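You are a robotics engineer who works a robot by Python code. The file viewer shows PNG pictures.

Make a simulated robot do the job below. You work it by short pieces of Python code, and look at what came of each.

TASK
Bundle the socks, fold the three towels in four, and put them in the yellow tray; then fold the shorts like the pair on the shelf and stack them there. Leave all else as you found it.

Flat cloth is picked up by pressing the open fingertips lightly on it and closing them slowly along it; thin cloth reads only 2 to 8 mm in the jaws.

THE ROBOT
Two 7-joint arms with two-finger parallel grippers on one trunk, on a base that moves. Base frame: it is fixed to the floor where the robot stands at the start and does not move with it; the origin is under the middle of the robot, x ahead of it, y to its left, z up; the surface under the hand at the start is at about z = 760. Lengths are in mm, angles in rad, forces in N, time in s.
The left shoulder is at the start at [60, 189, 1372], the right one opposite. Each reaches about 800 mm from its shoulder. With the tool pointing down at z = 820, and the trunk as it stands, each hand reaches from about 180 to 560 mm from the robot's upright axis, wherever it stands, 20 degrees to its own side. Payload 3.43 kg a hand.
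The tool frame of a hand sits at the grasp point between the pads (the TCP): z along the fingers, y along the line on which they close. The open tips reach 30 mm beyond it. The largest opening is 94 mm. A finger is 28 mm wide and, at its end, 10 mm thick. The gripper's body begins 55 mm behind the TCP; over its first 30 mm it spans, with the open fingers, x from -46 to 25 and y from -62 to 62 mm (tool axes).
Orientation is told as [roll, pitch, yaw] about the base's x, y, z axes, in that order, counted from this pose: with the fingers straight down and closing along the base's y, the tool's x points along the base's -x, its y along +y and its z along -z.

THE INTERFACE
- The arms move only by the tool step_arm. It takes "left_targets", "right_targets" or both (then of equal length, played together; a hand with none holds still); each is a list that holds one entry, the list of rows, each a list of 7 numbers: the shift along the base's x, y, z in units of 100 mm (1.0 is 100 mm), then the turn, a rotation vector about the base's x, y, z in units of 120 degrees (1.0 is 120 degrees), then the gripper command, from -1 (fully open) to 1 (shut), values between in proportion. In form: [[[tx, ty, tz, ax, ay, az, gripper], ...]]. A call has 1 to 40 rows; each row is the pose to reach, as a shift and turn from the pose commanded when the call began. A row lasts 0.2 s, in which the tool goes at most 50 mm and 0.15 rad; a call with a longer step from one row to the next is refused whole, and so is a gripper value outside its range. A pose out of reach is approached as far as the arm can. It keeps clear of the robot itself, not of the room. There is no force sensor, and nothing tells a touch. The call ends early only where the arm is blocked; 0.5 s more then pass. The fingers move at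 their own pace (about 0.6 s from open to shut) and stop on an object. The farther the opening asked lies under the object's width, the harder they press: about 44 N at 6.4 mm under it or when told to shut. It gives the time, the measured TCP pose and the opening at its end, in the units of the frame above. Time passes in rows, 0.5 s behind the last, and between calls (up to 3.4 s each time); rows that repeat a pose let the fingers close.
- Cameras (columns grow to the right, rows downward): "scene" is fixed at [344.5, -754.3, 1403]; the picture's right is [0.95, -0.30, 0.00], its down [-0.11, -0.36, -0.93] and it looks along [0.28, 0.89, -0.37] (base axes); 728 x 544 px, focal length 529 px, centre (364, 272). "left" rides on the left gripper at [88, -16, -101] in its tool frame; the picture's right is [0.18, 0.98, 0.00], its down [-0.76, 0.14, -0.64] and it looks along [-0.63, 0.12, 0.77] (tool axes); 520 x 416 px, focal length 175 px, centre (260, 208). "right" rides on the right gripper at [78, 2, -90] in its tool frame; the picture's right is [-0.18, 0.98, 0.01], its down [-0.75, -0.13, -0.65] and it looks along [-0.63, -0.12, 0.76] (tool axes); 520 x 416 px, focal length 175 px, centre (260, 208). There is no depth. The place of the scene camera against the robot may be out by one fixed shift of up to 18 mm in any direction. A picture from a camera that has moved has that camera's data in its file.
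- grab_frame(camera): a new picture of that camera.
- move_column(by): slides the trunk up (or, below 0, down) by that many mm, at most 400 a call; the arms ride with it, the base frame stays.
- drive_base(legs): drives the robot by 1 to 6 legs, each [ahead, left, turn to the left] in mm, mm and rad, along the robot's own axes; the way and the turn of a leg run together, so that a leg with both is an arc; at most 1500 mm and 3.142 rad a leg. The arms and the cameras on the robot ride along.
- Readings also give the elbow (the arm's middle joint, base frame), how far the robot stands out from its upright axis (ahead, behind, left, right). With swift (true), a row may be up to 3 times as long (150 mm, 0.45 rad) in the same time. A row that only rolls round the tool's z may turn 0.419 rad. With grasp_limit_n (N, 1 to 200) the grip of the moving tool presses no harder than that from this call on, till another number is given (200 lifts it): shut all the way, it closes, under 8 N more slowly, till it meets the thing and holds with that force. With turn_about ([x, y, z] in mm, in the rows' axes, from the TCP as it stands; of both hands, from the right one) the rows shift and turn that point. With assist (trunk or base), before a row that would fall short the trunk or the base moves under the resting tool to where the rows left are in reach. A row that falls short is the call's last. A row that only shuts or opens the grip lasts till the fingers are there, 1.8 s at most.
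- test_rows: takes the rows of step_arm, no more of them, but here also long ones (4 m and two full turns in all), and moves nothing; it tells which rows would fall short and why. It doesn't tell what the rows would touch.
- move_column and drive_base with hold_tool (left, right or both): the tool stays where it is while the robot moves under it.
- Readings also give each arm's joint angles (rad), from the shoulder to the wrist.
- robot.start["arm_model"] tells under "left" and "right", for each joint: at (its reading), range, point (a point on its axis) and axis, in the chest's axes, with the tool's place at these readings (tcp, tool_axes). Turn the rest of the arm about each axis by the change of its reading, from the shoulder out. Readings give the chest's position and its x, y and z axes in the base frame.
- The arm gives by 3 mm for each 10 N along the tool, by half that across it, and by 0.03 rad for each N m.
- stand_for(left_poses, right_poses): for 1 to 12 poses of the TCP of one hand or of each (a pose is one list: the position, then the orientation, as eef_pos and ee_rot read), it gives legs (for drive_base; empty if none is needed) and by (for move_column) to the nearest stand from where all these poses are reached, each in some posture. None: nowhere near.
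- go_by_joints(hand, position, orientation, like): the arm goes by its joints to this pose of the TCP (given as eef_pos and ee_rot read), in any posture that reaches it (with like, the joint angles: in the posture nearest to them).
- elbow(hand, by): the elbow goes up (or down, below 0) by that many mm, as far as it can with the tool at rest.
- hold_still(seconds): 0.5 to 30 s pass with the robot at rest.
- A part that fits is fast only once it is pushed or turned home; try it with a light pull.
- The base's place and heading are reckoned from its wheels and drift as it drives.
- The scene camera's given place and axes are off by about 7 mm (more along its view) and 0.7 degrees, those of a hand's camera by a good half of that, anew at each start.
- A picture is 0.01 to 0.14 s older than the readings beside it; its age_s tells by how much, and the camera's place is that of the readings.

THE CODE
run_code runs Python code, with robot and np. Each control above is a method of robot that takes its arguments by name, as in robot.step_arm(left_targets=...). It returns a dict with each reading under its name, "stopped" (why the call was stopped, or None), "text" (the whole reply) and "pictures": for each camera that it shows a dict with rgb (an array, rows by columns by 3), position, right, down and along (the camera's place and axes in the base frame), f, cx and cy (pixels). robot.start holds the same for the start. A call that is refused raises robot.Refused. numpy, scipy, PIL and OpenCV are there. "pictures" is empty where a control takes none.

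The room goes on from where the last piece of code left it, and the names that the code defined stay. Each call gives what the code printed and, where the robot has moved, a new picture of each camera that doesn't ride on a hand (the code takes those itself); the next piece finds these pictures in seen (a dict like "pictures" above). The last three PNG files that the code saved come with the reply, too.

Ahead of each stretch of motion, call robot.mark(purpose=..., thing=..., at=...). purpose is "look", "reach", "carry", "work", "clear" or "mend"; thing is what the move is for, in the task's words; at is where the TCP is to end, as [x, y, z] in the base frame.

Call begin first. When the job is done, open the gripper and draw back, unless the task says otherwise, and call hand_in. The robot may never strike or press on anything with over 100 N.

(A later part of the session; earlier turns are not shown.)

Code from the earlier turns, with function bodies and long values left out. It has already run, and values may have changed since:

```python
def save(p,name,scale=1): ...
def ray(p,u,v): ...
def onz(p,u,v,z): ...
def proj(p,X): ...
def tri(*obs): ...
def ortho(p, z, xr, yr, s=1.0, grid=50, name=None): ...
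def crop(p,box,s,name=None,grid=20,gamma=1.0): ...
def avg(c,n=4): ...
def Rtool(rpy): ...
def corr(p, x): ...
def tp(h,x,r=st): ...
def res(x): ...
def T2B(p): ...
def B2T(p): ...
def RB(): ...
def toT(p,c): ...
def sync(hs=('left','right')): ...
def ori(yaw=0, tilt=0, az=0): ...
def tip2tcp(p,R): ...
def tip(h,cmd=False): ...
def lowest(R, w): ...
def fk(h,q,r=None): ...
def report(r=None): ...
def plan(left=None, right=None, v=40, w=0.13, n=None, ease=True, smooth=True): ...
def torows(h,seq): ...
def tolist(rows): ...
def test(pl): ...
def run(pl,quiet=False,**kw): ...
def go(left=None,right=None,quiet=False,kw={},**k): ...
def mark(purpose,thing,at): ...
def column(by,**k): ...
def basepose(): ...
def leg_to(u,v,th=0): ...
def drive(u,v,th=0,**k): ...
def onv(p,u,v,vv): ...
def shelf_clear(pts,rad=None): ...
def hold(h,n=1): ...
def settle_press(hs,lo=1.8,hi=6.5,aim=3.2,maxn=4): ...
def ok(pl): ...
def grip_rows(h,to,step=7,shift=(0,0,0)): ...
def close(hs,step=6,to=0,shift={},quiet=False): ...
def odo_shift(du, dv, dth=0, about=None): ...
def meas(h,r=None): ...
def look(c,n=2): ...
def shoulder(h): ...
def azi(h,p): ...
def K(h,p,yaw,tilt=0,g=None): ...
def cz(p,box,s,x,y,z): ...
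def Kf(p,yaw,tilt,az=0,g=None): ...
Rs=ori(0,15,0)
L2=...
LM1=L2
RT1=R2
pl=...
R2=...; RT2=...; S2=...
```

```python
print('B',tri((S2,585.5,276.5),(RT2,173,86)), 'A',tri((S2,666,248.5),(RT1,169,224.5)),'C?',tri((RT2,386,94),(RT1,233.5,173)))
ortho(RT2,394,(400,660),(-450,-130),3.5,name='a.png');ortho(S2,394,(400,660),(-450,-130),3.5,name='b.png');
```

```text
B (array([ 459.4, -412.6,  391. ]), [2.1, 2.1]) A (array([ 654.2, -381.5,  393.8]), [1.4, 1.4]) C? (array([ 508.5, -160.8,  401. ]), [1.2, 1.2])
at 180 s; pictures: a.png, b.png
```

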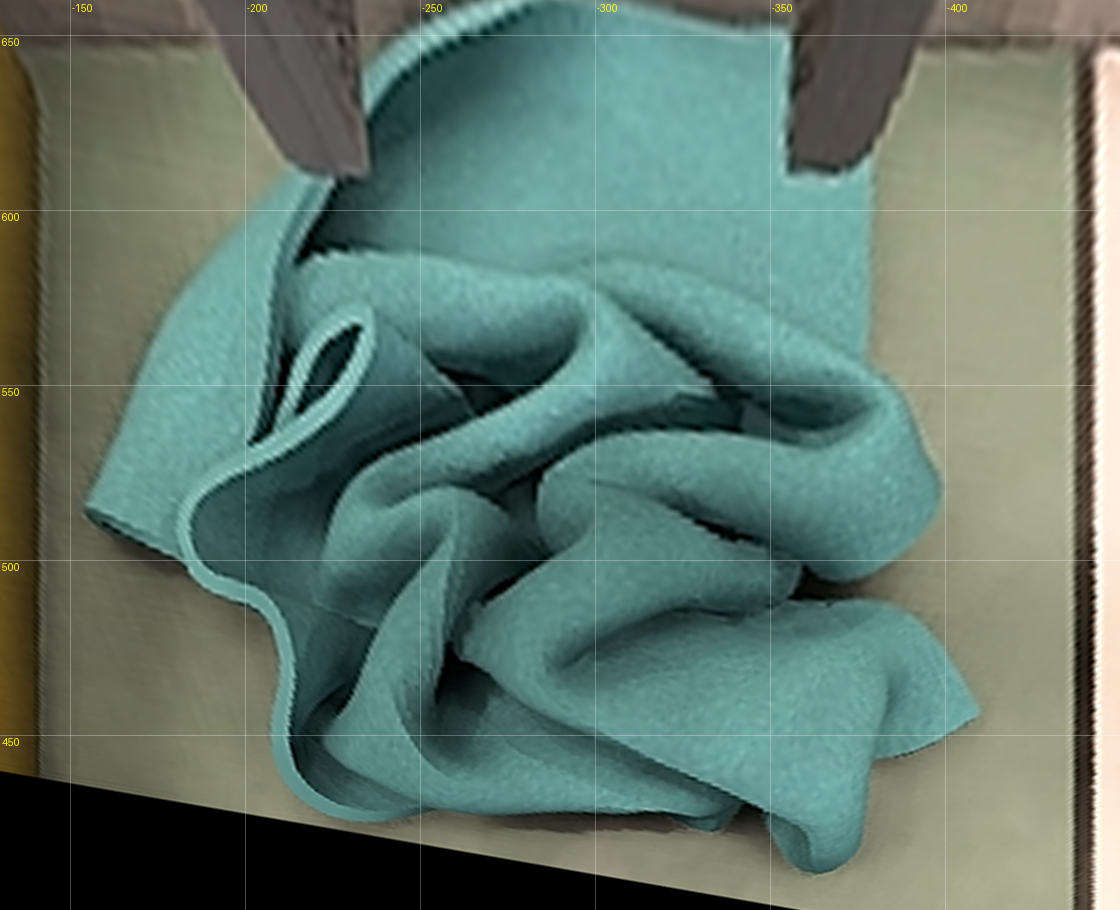

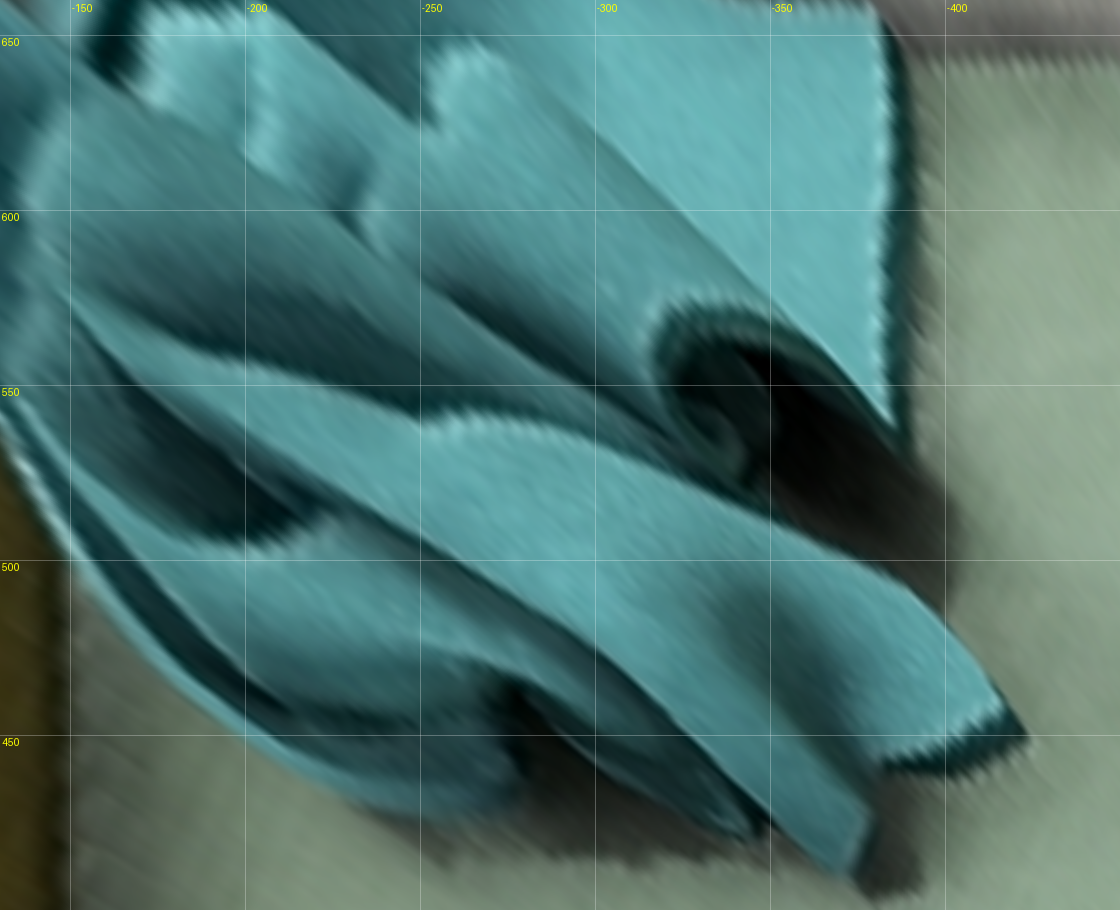

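```python
mark('reach','corner of the teal towel',[454,-390,422])
Rg=ori(-14,15,-14)
pl=plan(right=[([465,-385,450],Rg,40),([463,-392,415],None,None),([463,-392,392],None,None)],v=[28,15,10])
if ok(pl):
    run(pl,quiet=True); settle_press(['right'])
    R2=look('right');crop(R2,(150,60,410,260),4,'b.png',grid=0)
    close(['right'],shift={'right':(2,8,0)})
    R2=look('right');crop(R2,(150,60,410,260),4,'a.png',grid=0);S2=look('scene');crop(S2,(470,190,680,290),6,'c.png');
```

```text
11 rows: every row is in reach
pressed: {'right': (np.float64(397.3), np.float64(5.2))}
left tip [379.8  28.6 570.3] err [-0.2 -1.6  0.3] [0.005 0.001 0.002] open 48.1 elbow [ 59.  53. 928.] shelf 298 q [-0.05  0.4  -0.07  1.86  0.07  0.6  -0.7 ]
right tip [ 465.5 -386.4  396.9] err [ 0.3 -2.5  4.8] [ 0.003 -0.006  0.001] open 3.9 elbow [ 188. -348.  792.] shelf 124 q [ 0.11  0.88  0.18  1.3  -0.06  0.52  0.18]
t 184.2 base [-145. -130.] -0.003 shoulder z 642
at 184 s; pictures: scene, b.png, a.png, c.png
```

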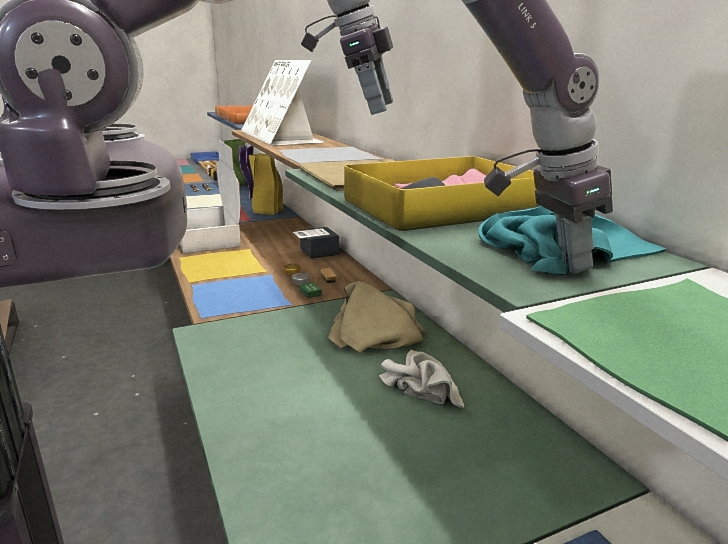

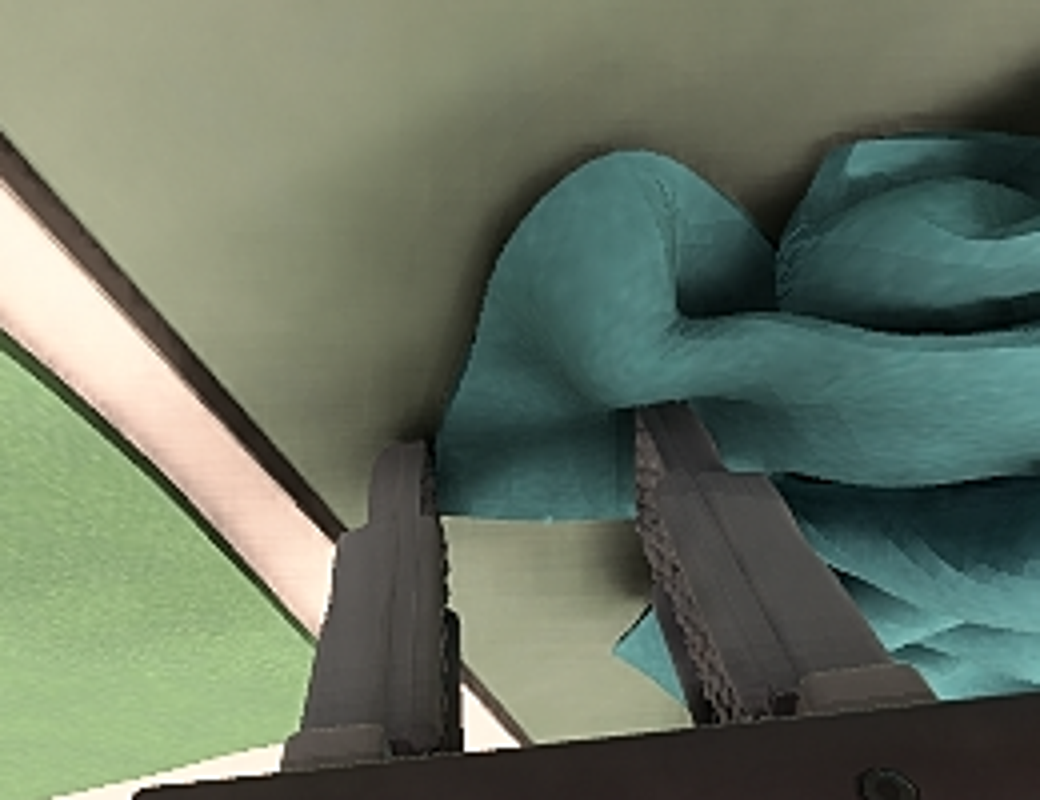

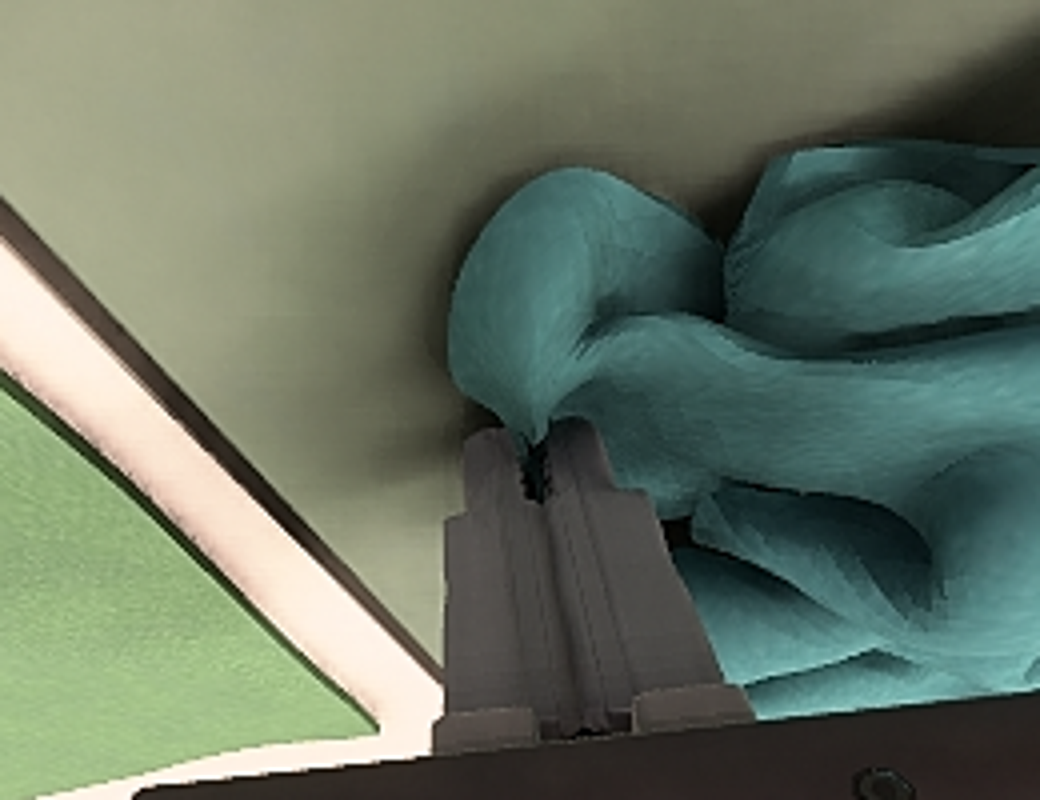

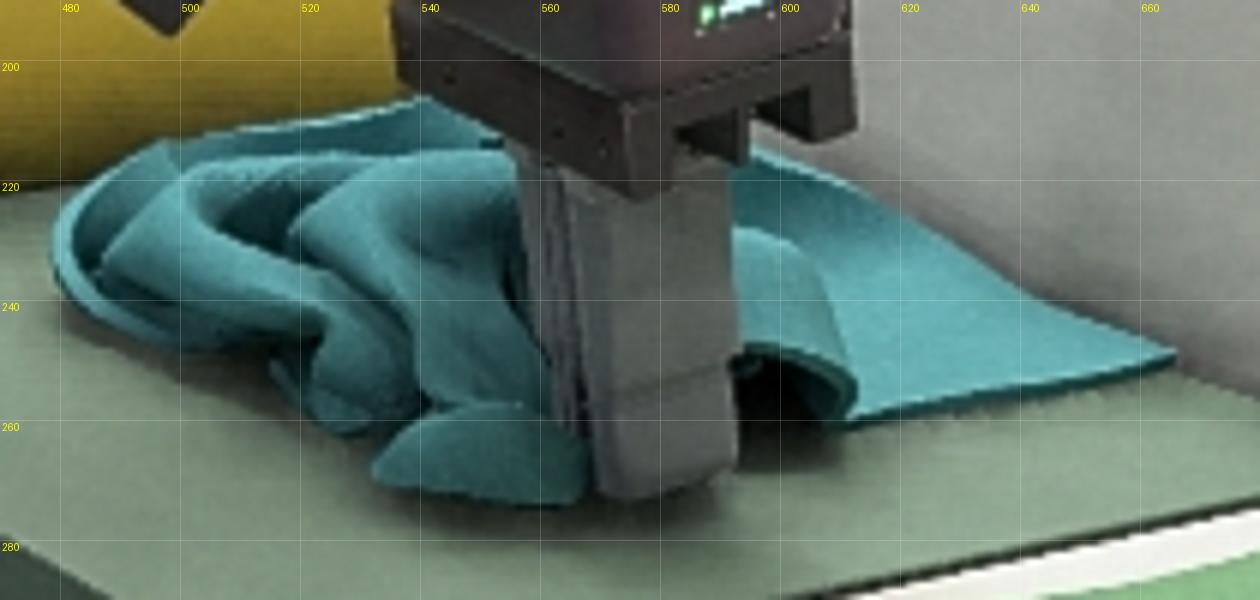

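```python
mark('carry','teal towel',[270,-310,680])
pl=plan(right=[([445,-372,460],None,None),([360,-335,570],ori(-10,18,-5),None),([270,-310,650],ori(-5,18,0),None)],
        left=[None,Kf([320,10,570],-40,18,-10),Kf([270,0,570],-40,16,-10)],v=[18,28,28])
if ok(pl):
    run(pl)
    R2=look('right');save(R2,'a.png',2);S2=look('scene');crop(S2,(380,30,690,320),4,'b.png');L2=look('left');save(L2,'c.png',2)
```

```text
16 rows: every row is in reach
left tip [269.7  -1.3 570. ] err [-0.3 -1.3 -0. ] [-0.002  0.002  0.004] open 48.1 elbow [-19.  48. 955.] shelf 315 q [-0.17  0.12 -0.01  2.19  0.    0.57 -0.53]
right tip [ 269.7 -311.3  649.4] err [-0.4 -1.3 -0.6] [ 0.001 -0.003 -0.005] open 3.9 elbow [ -66. -317.  959.] shelf 387 q [-0.02 -0.1   0.12  2.   -0.01  0.81  0.12]
t 188.0 base [-145. -130.] -0.003 shoulder z 642
at 192 s; pictures: scene, a.png, b.png, c.png
```

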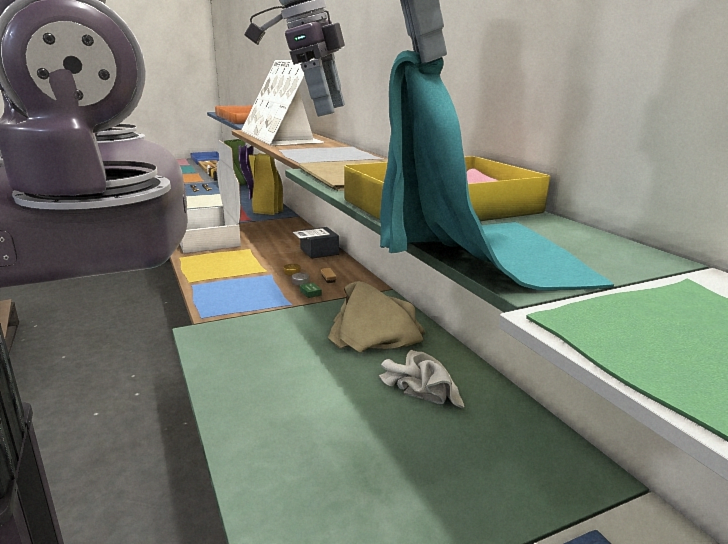

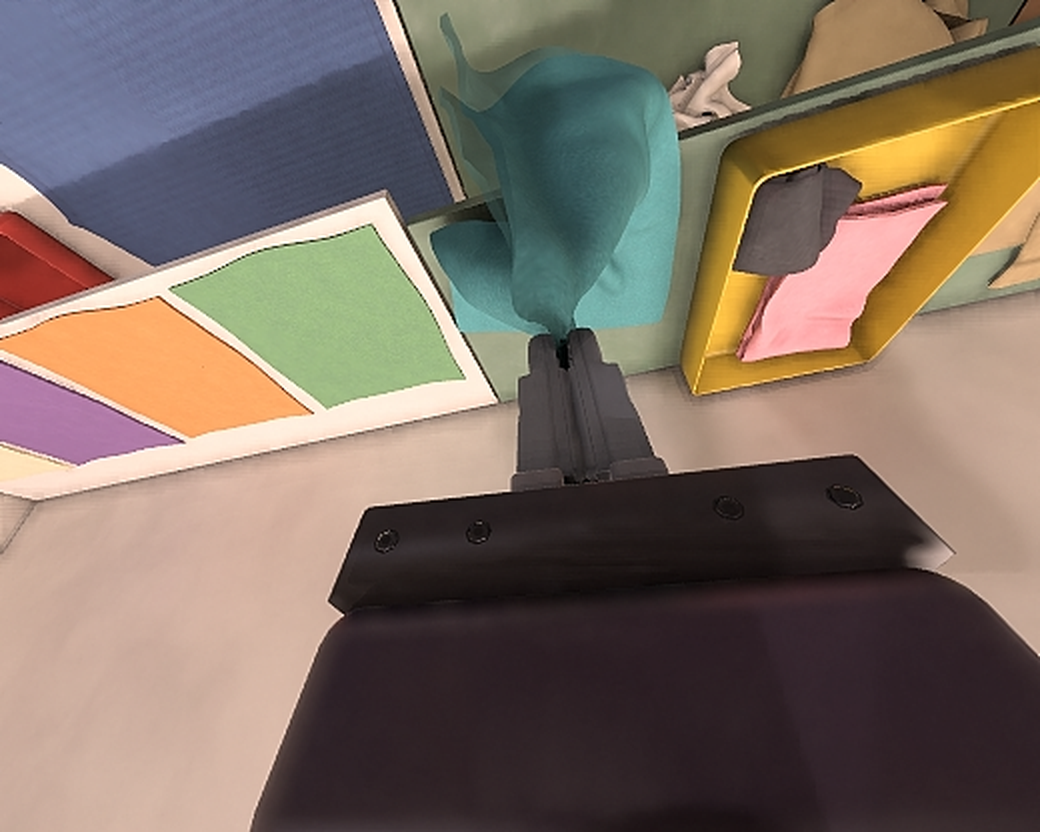

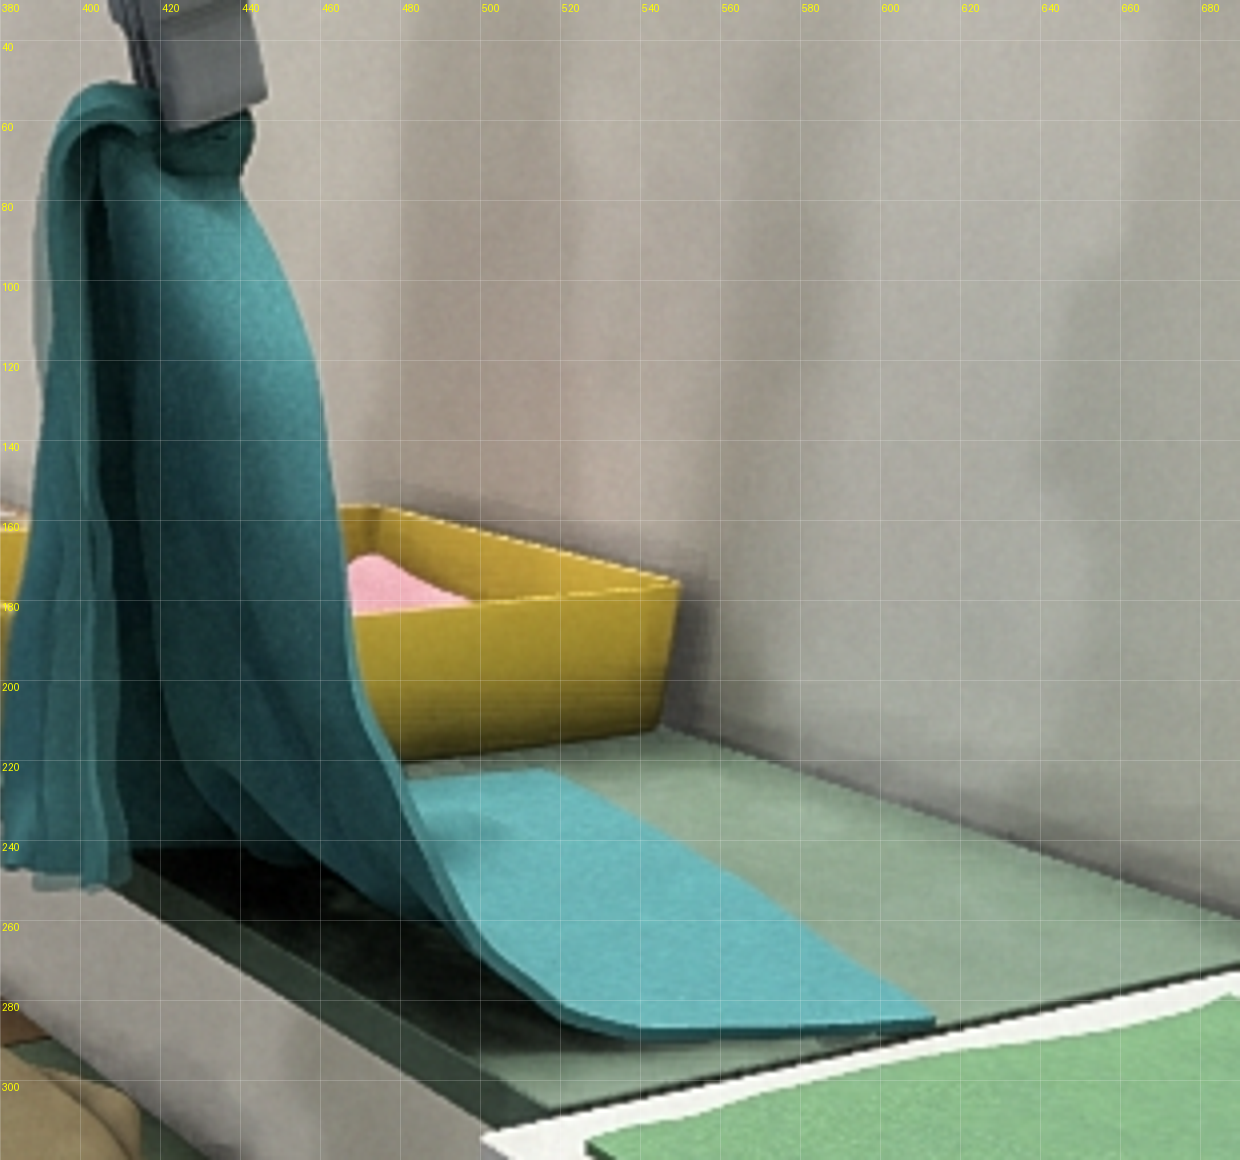

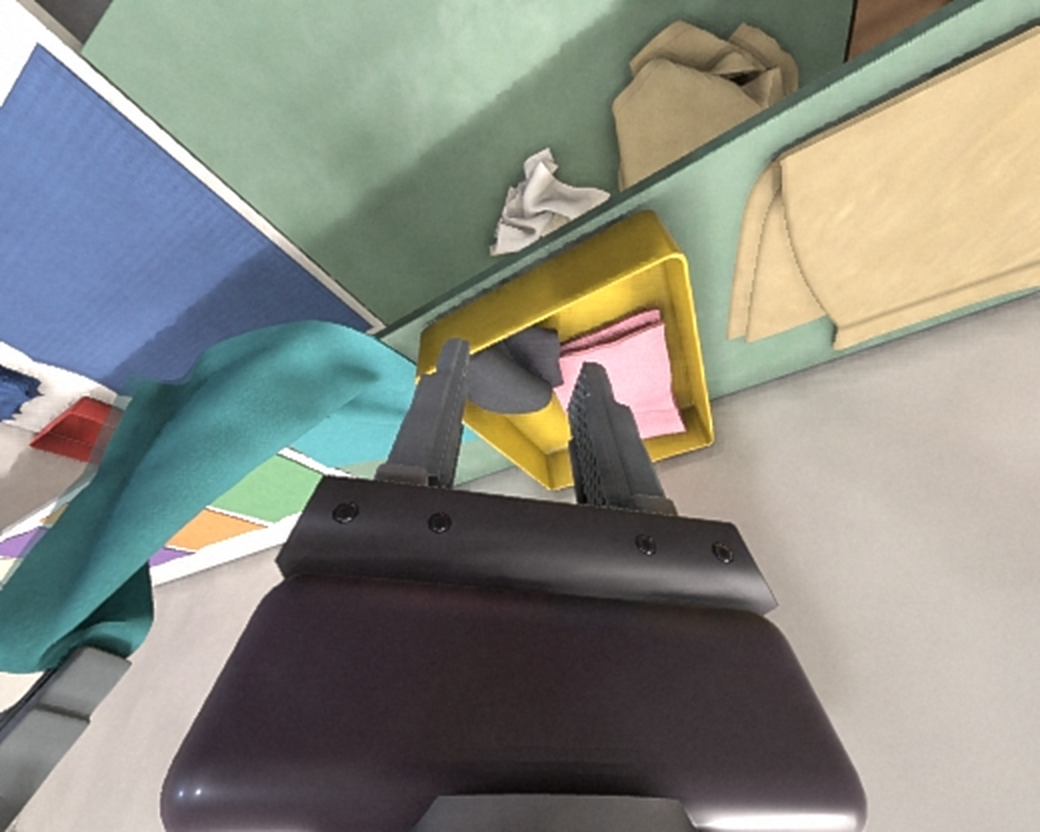

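```python
print('A',onz(S2,613,285,393).round(),'C',onz(S2,517,222,393).round())
mark('carry','teal towel',[150,-200,620])
drive(-270,-130)
pl=plan(right=[([160,-200,600],ori(-5,22,15),None)],left=[([130,160,560],ori(-70,14,10),None)],v=25)
if ok(pl):
    run(pl)
    R2=look('right',1);save(R2,'a.png',2);L2=look('left',1);save(L2,'c.png',2)
```

```text
A [ 468. -451.  393.] C [ 549. -174.  393.]
left tip [147.8  -0.2 570.7] err [0. 0. 0.] [0. 0. 0.] open 48.1 elbow [-142.   49.  955.] shelf 366 q [-0.17  0.12 -0.01  2.18 -0.    0.57 -0.52]
right tip [ 147.8 -310.5  650.3] err [0. 0. 0.] [0. 0. 0.] open 3.9 elbow [-188. -317.  959.] shelf 431 q [-0.02 -0.1   0.12  2.   -0.01  0.81  0.11]
t 193.5 base [-265. -129.] 0.002 shoulder z 642
8 rows: every row is in reach
left tip [132.4 160.8 559.2] err [ 2.5  0.8 -0.8] [-0.001  0.004  0.001] open 48.1 elbow [-137.   83.  953.] shelf 362 q [ 0.31  0.11  0.02  2.18  0.06  0.58 -1.58]
right tip [ 163.1 -199.2  598.7] err [ 3.1  0.8 -1.3] [-0.004  0.002  0.003] open 3.9 elbow [-150. -298.  951.] shelf 380 q [-0.32 -0.03  0.21  2.02 -0.05  0.56  0.45]
t 196.3 base [-264. -129.] 0.002 shoulder z 642
at 198 s; pictures: scene, a.png, c.png
```

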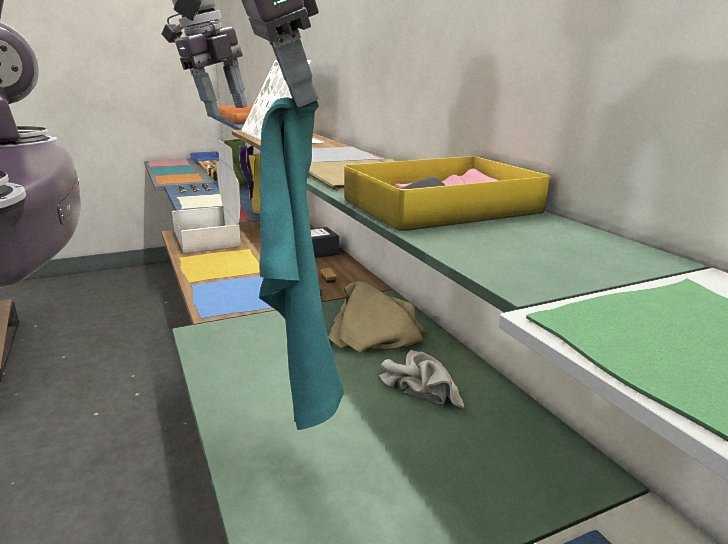

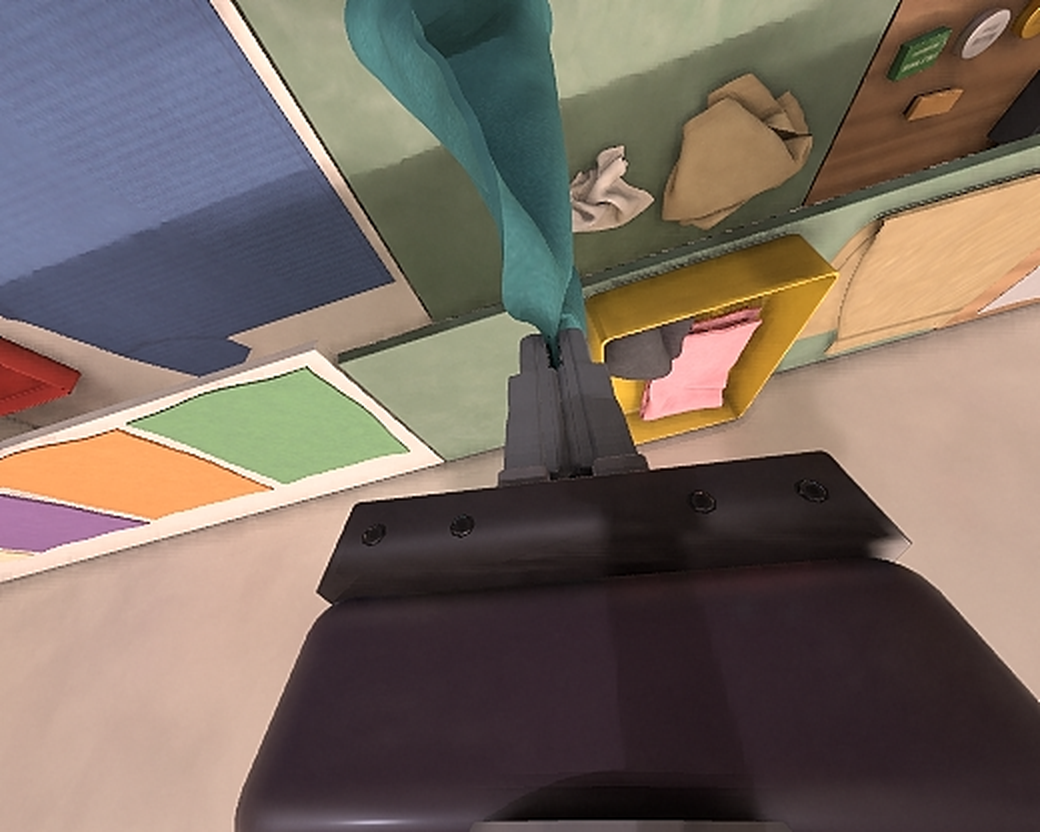

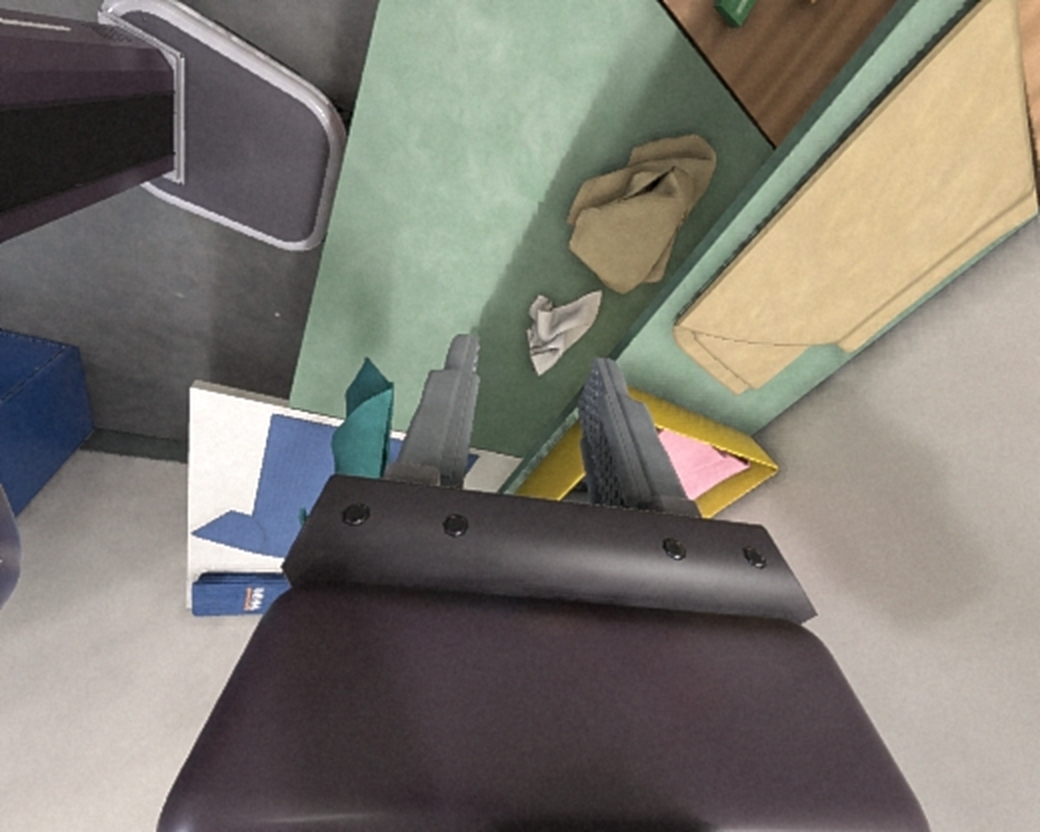

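```python
S2=look('scene',1);crop(S2,(230,80,380,450),3.2,'a.png',gamma=0.7);L2=look('left',1);crop(L2,(130,160,230,260),8,'b.png',gamma=0.7);R2=look('right',1);crop(R2,(150,0,330,190),5,'c.png',gamma=0.7);
```

```text
at 203 s; pictures: a.png, b.png, c.png
```

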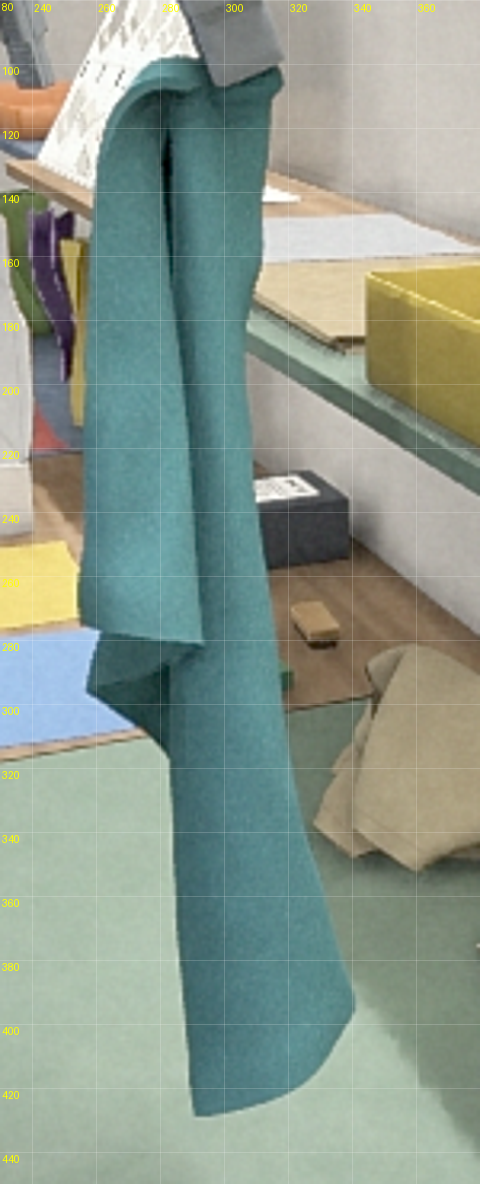

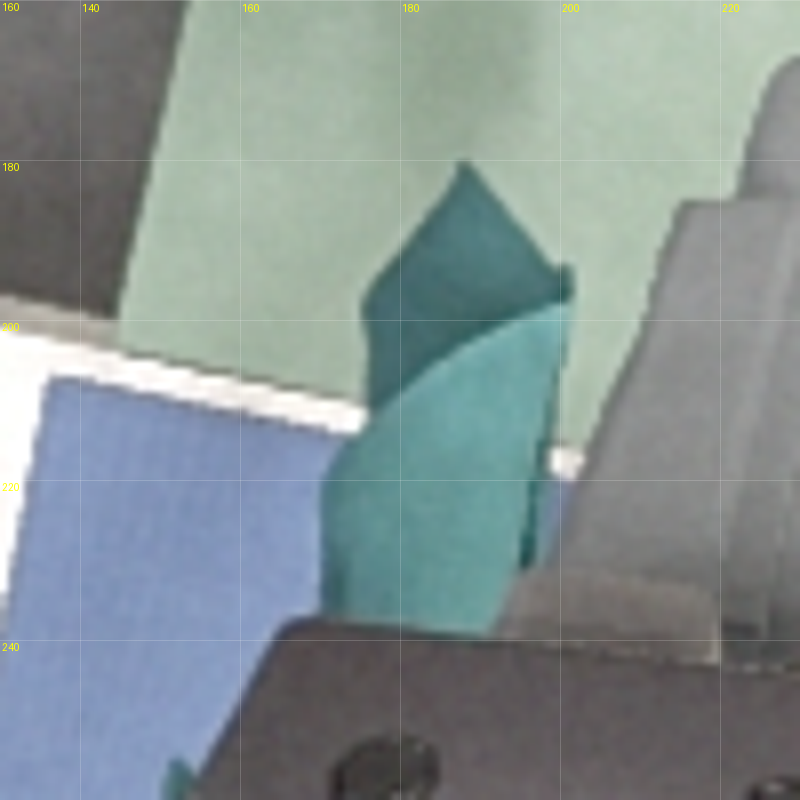

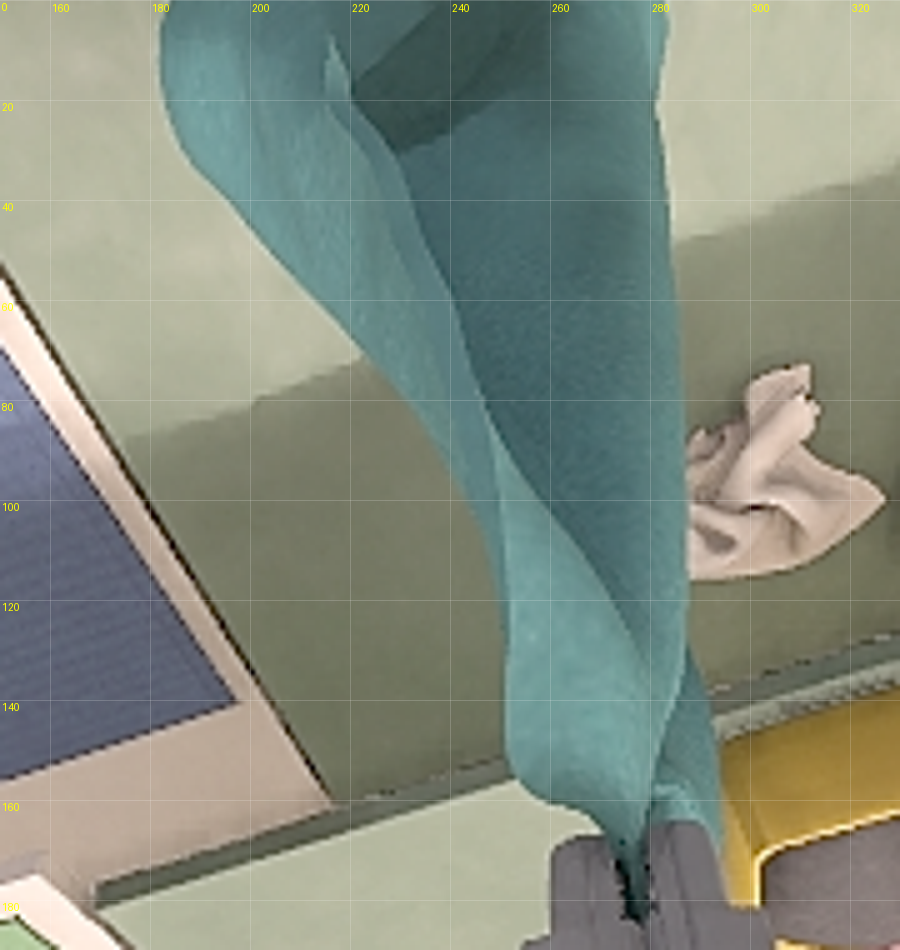

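```python
print('low',tri((S2,291,429),(L2,188,180)))
print('side',tri((S2,341,395),(L2,201,193.5)),tri((S2,341,395),(L2,201,197)))
o,d=ray(L2,201,197.5); print([ (X.round().tolist(),proj(S2,X).round().tolist()) for X in [o+d*t for t in (500,550,600,650,700)]])
o,d=ray(L2,170,220); print([ (X.round().tolist(),proj(S2,X).round().tolist()) for X in [o+d*t for t in (450,500,550,600,650)]])
```

```text
low (array([ 129.9, -177.7,   90.4]), [3.8, 3.8])
side (array([ 197.3, -191.5,  138.7]), [11.6, 11.6]) (array([ 197.2, -200.4,  146. ]), [8.0, 8.0])
[([153.0, -82.0, 294.0], [285.0, 290.0]), ([163.0, -112.0, 255.0], [297.0, 318.0]), ([172.0, -143.0, 217.0], [309.0, 345.0]), ([182.0, -174.0, 179.0], [321.0, 374.0]), ([191.0, -204.0, 140.0], [334.0, 402.0])]
[([91.0, -105.0, 373.0], [248.0, 254.0]), ([95.0, -142.0, 339.0], [257.0, 283.0]), ([99.0, -178.0, 305.0], [267.0, 313.0]), ([102.0, -215.0, 271.0], [278.0, 344.0]), ([106.0, -252.0, 237.0], [289.0, 376.0])]
at 203 s; pictures: none, as the robot has not moved
```

```python
mark('work','teal towel',[185,-310,320])
pl=plan(right=[([170,-90,575],ori(-5,22,17),None),([172,-20,535],ori(-5,22,25),None),([174,-50,495],ori(-5,20,20),None),([180,-190,385],ori(-5,12,10),None),([185,-320,280],ori(-5,6,0),None)],
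        left=[([135,165,520],ori(-70,12,10),None),([140,165,480],ori(-70,10,10),None),([145,150,440],ori(-70,8,10),None),([160,90,340],ori(-60,3,0),None),([175,40,250],ori(-50),None)],v=[25,20,18,25,25])
if ok(pl):
    run(pl)
    S2=look('scene');crop(S2,(200,220,460,480),4,'a.png');L2=look('left');save(L2,'b.png',2)
```

```text
27 rows: every row is in reach
left tip [177.4  40.6 249.3] err [ 2.5  0.6 -0.7] [-0.002  0.005 -0.003] open 48.1 elbow [ 88.  46. 749.] shelf 102 q [-0.05  0.98  0.26  1.69  0.01  0.21 -0.84]
right tip [ 187.8 -319.9  279. ] err [ 2.8  0.  -1. ] [0.001 0.001 0.002] open 3.9 elbow [  76. -320.  774.] shelf 116 q [0.01 0.85 0.35 1.75 0.02 0.09 0.06]
t 210.0 base [-264. -129.] 0.002 shoulder z 642
at 211 s; pictures: scene, a.png, b.png
```

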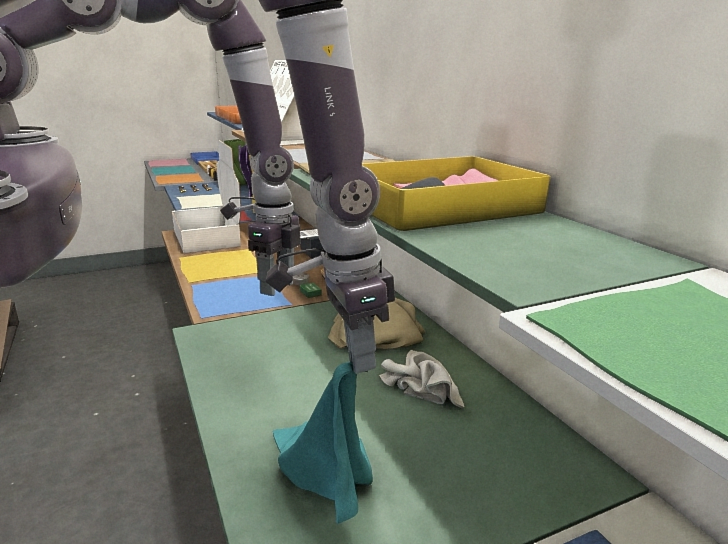

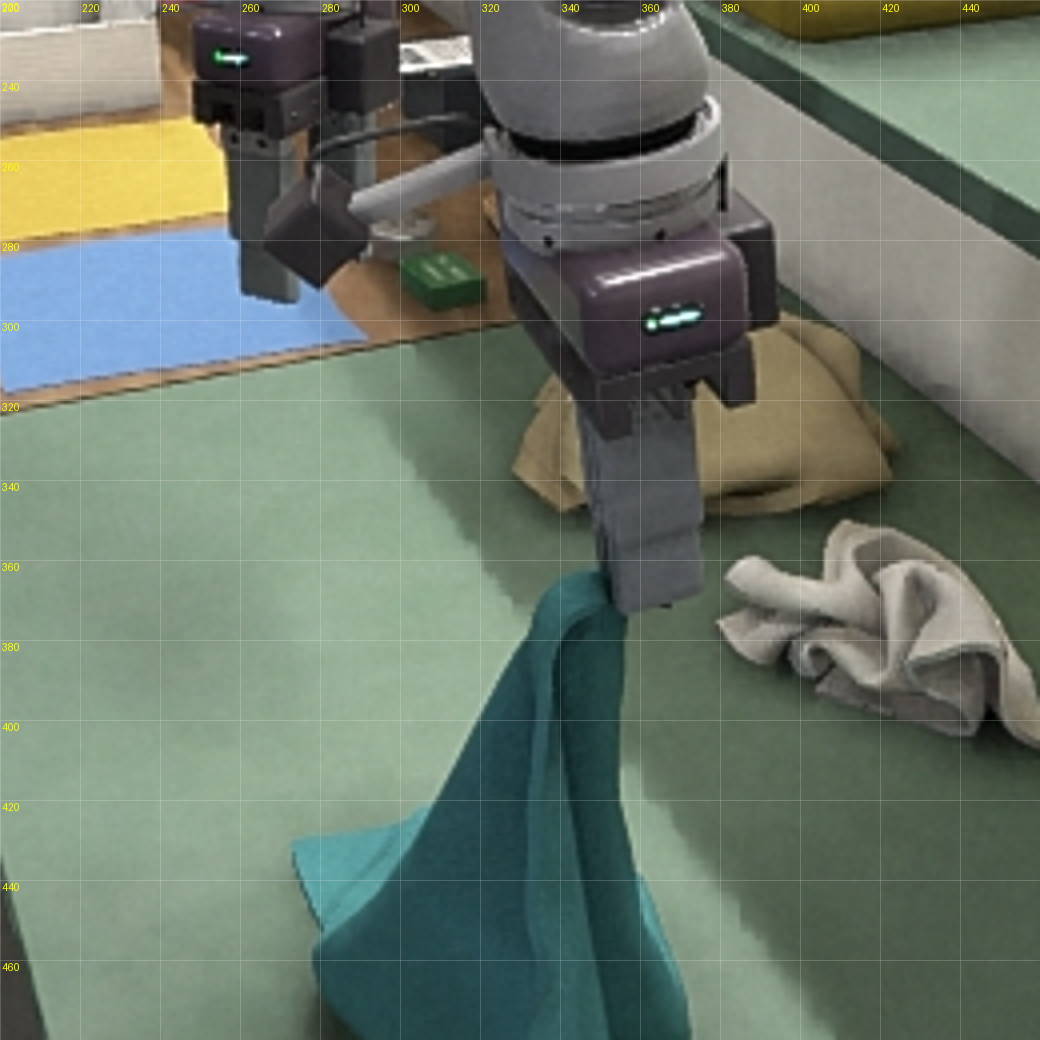

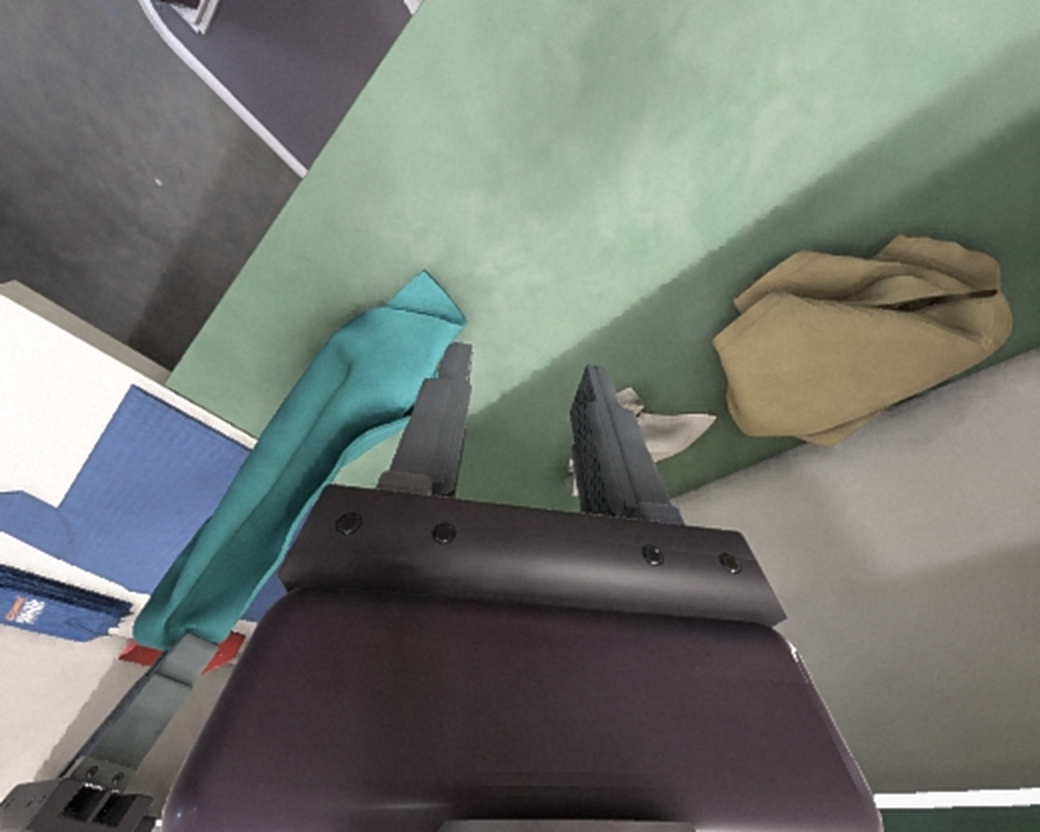

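```python
mark('reach','second corner of the teal towel',[255,-60,170])
column(-220,hold_tool='both')
pl=plan(left=[([262,-50,140],ori(-60),40)],v=30)
if ok(pl):
    run(pl)
    L2=look('left');save(L2,'b.png',2);ortho(L2,5,(60,400),(-330,0),3,name='a.png')
```

```text
left tip [177.5  40.1 249.6] err [0. 0. 0.] [0. 0. 0.] open 48.1 elbow [-21.  51. 680.] shelf 103 q [-0.05  0.42  0.2   1.84  0.    0.68 -0.83]
right tip [ 187.8 -319.8  279.9] err [0. 0. 0.] [0. 0. 0.] open 3.9 elbow [ -45. -318.  695.] shelf 117 q [0.01 0.31 0.25 1.86 0.   0.62 0.08]
t 216.9 base [-264. -129.] 0.002 shoulder z 426
8 rows: every row is in reach
left tip [261.7 -50.4 139.4] err [-0.4 -0.5 -0.6] [ 0.002 -0.003  0.001] open 40.3 elbow [ 67.  -5. 570.] shelf 22 q [-0.24  0.9   0.18  1.39 -0.    0.68 -0.81]
right tip [ 187.6 -320.   279.6] err [-0.2 -0.3 -0.3] [0. 0. 0.] open 3.9 elbow [ -45. -319.  695.] shelf 117 q [0.01 0.3  0.25 1.87 0.   0.62 0.08]
t 219.1 base [-264. -129.] 0.002 shoulder z 426
at 219 s; pictures: scene, b.png, a.png
```

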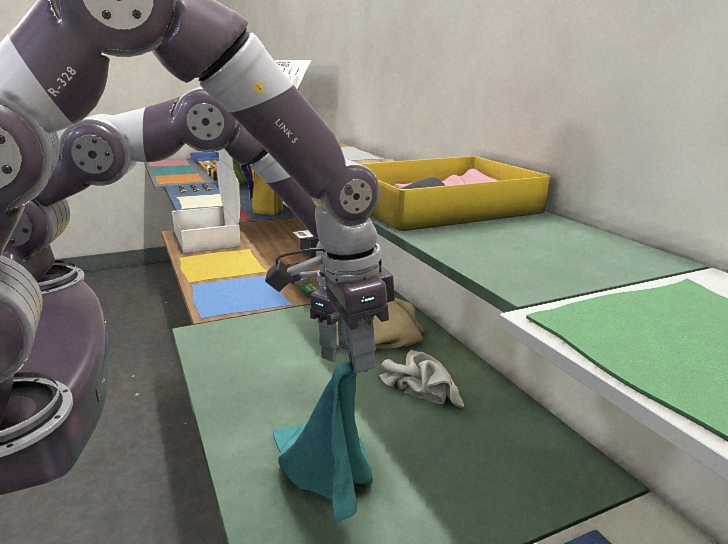

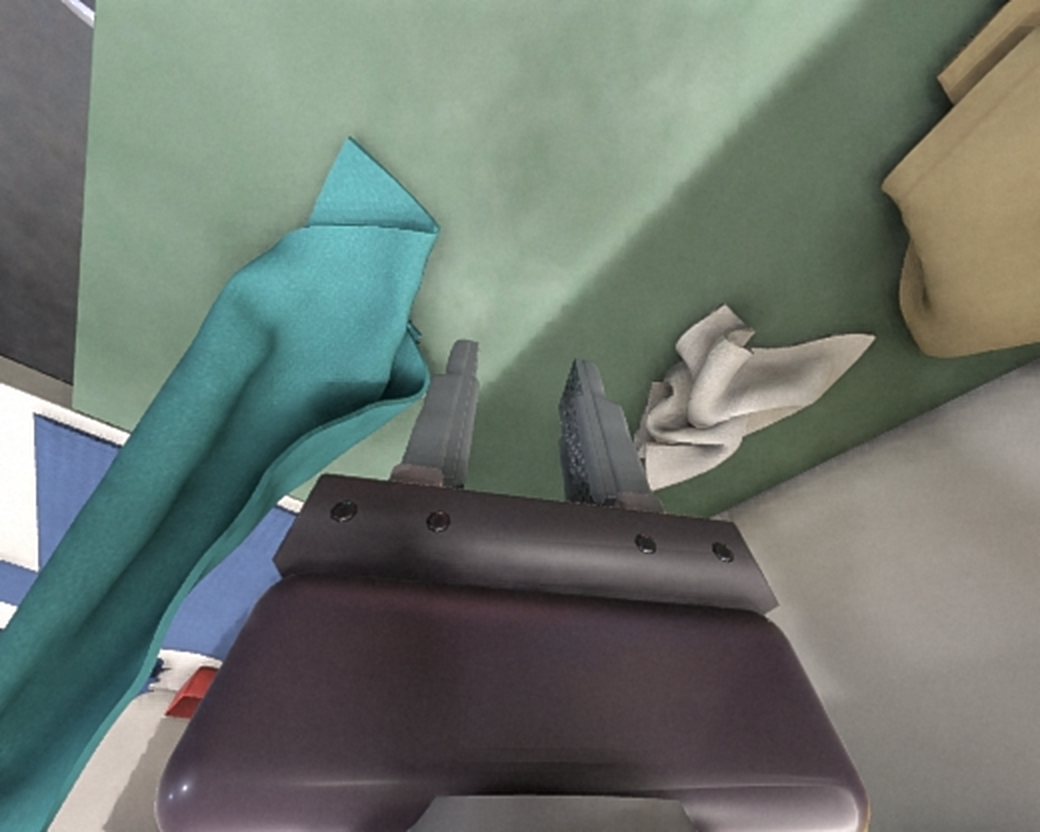

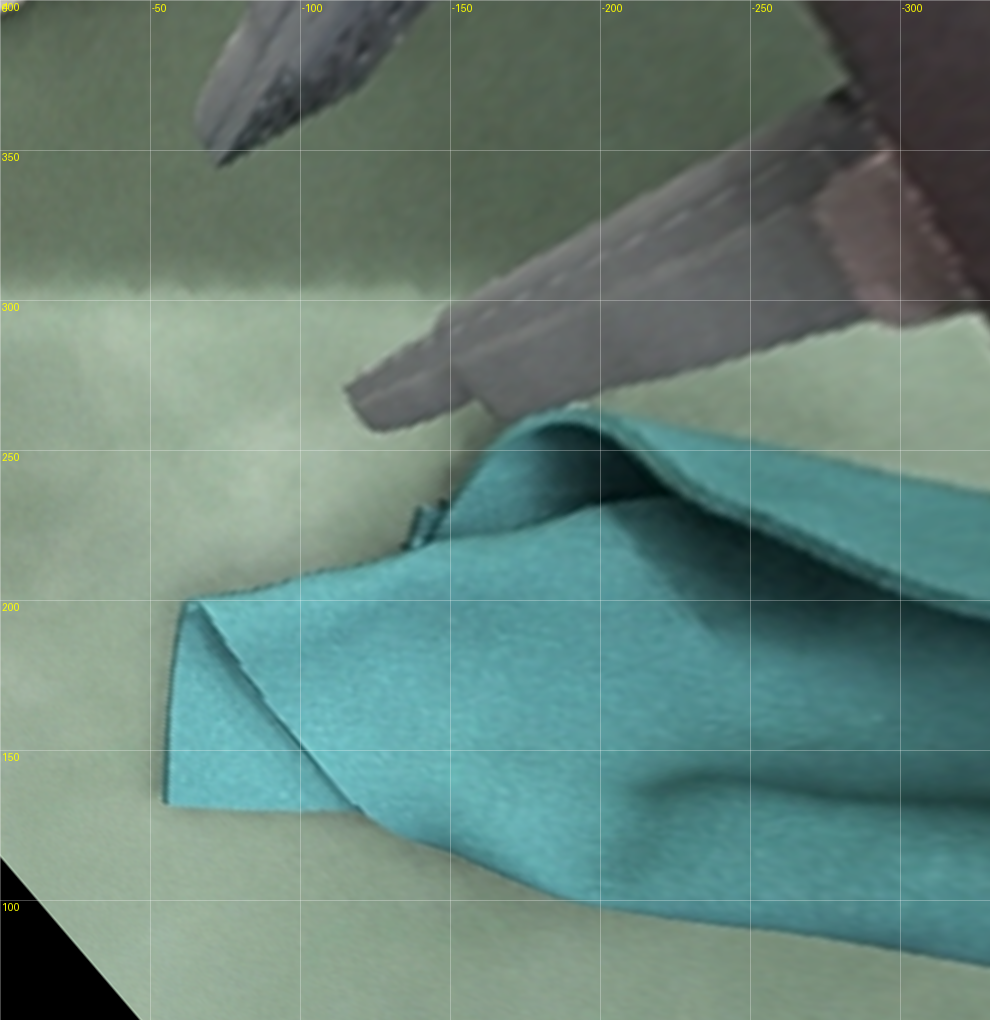

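```python
L2=look('left',6);crop(L2,(165,125,235,225),11,'a.png',gamma=0.75,grid=10);R2=look('right',3);save(R2,'b.png',2);S2=look('scene',4);crop(S2,(260,400,390,530),7,'c.png',gamma=0.7);
```

```text
at 219 s; pictures: a.png, b.png, c.png
```

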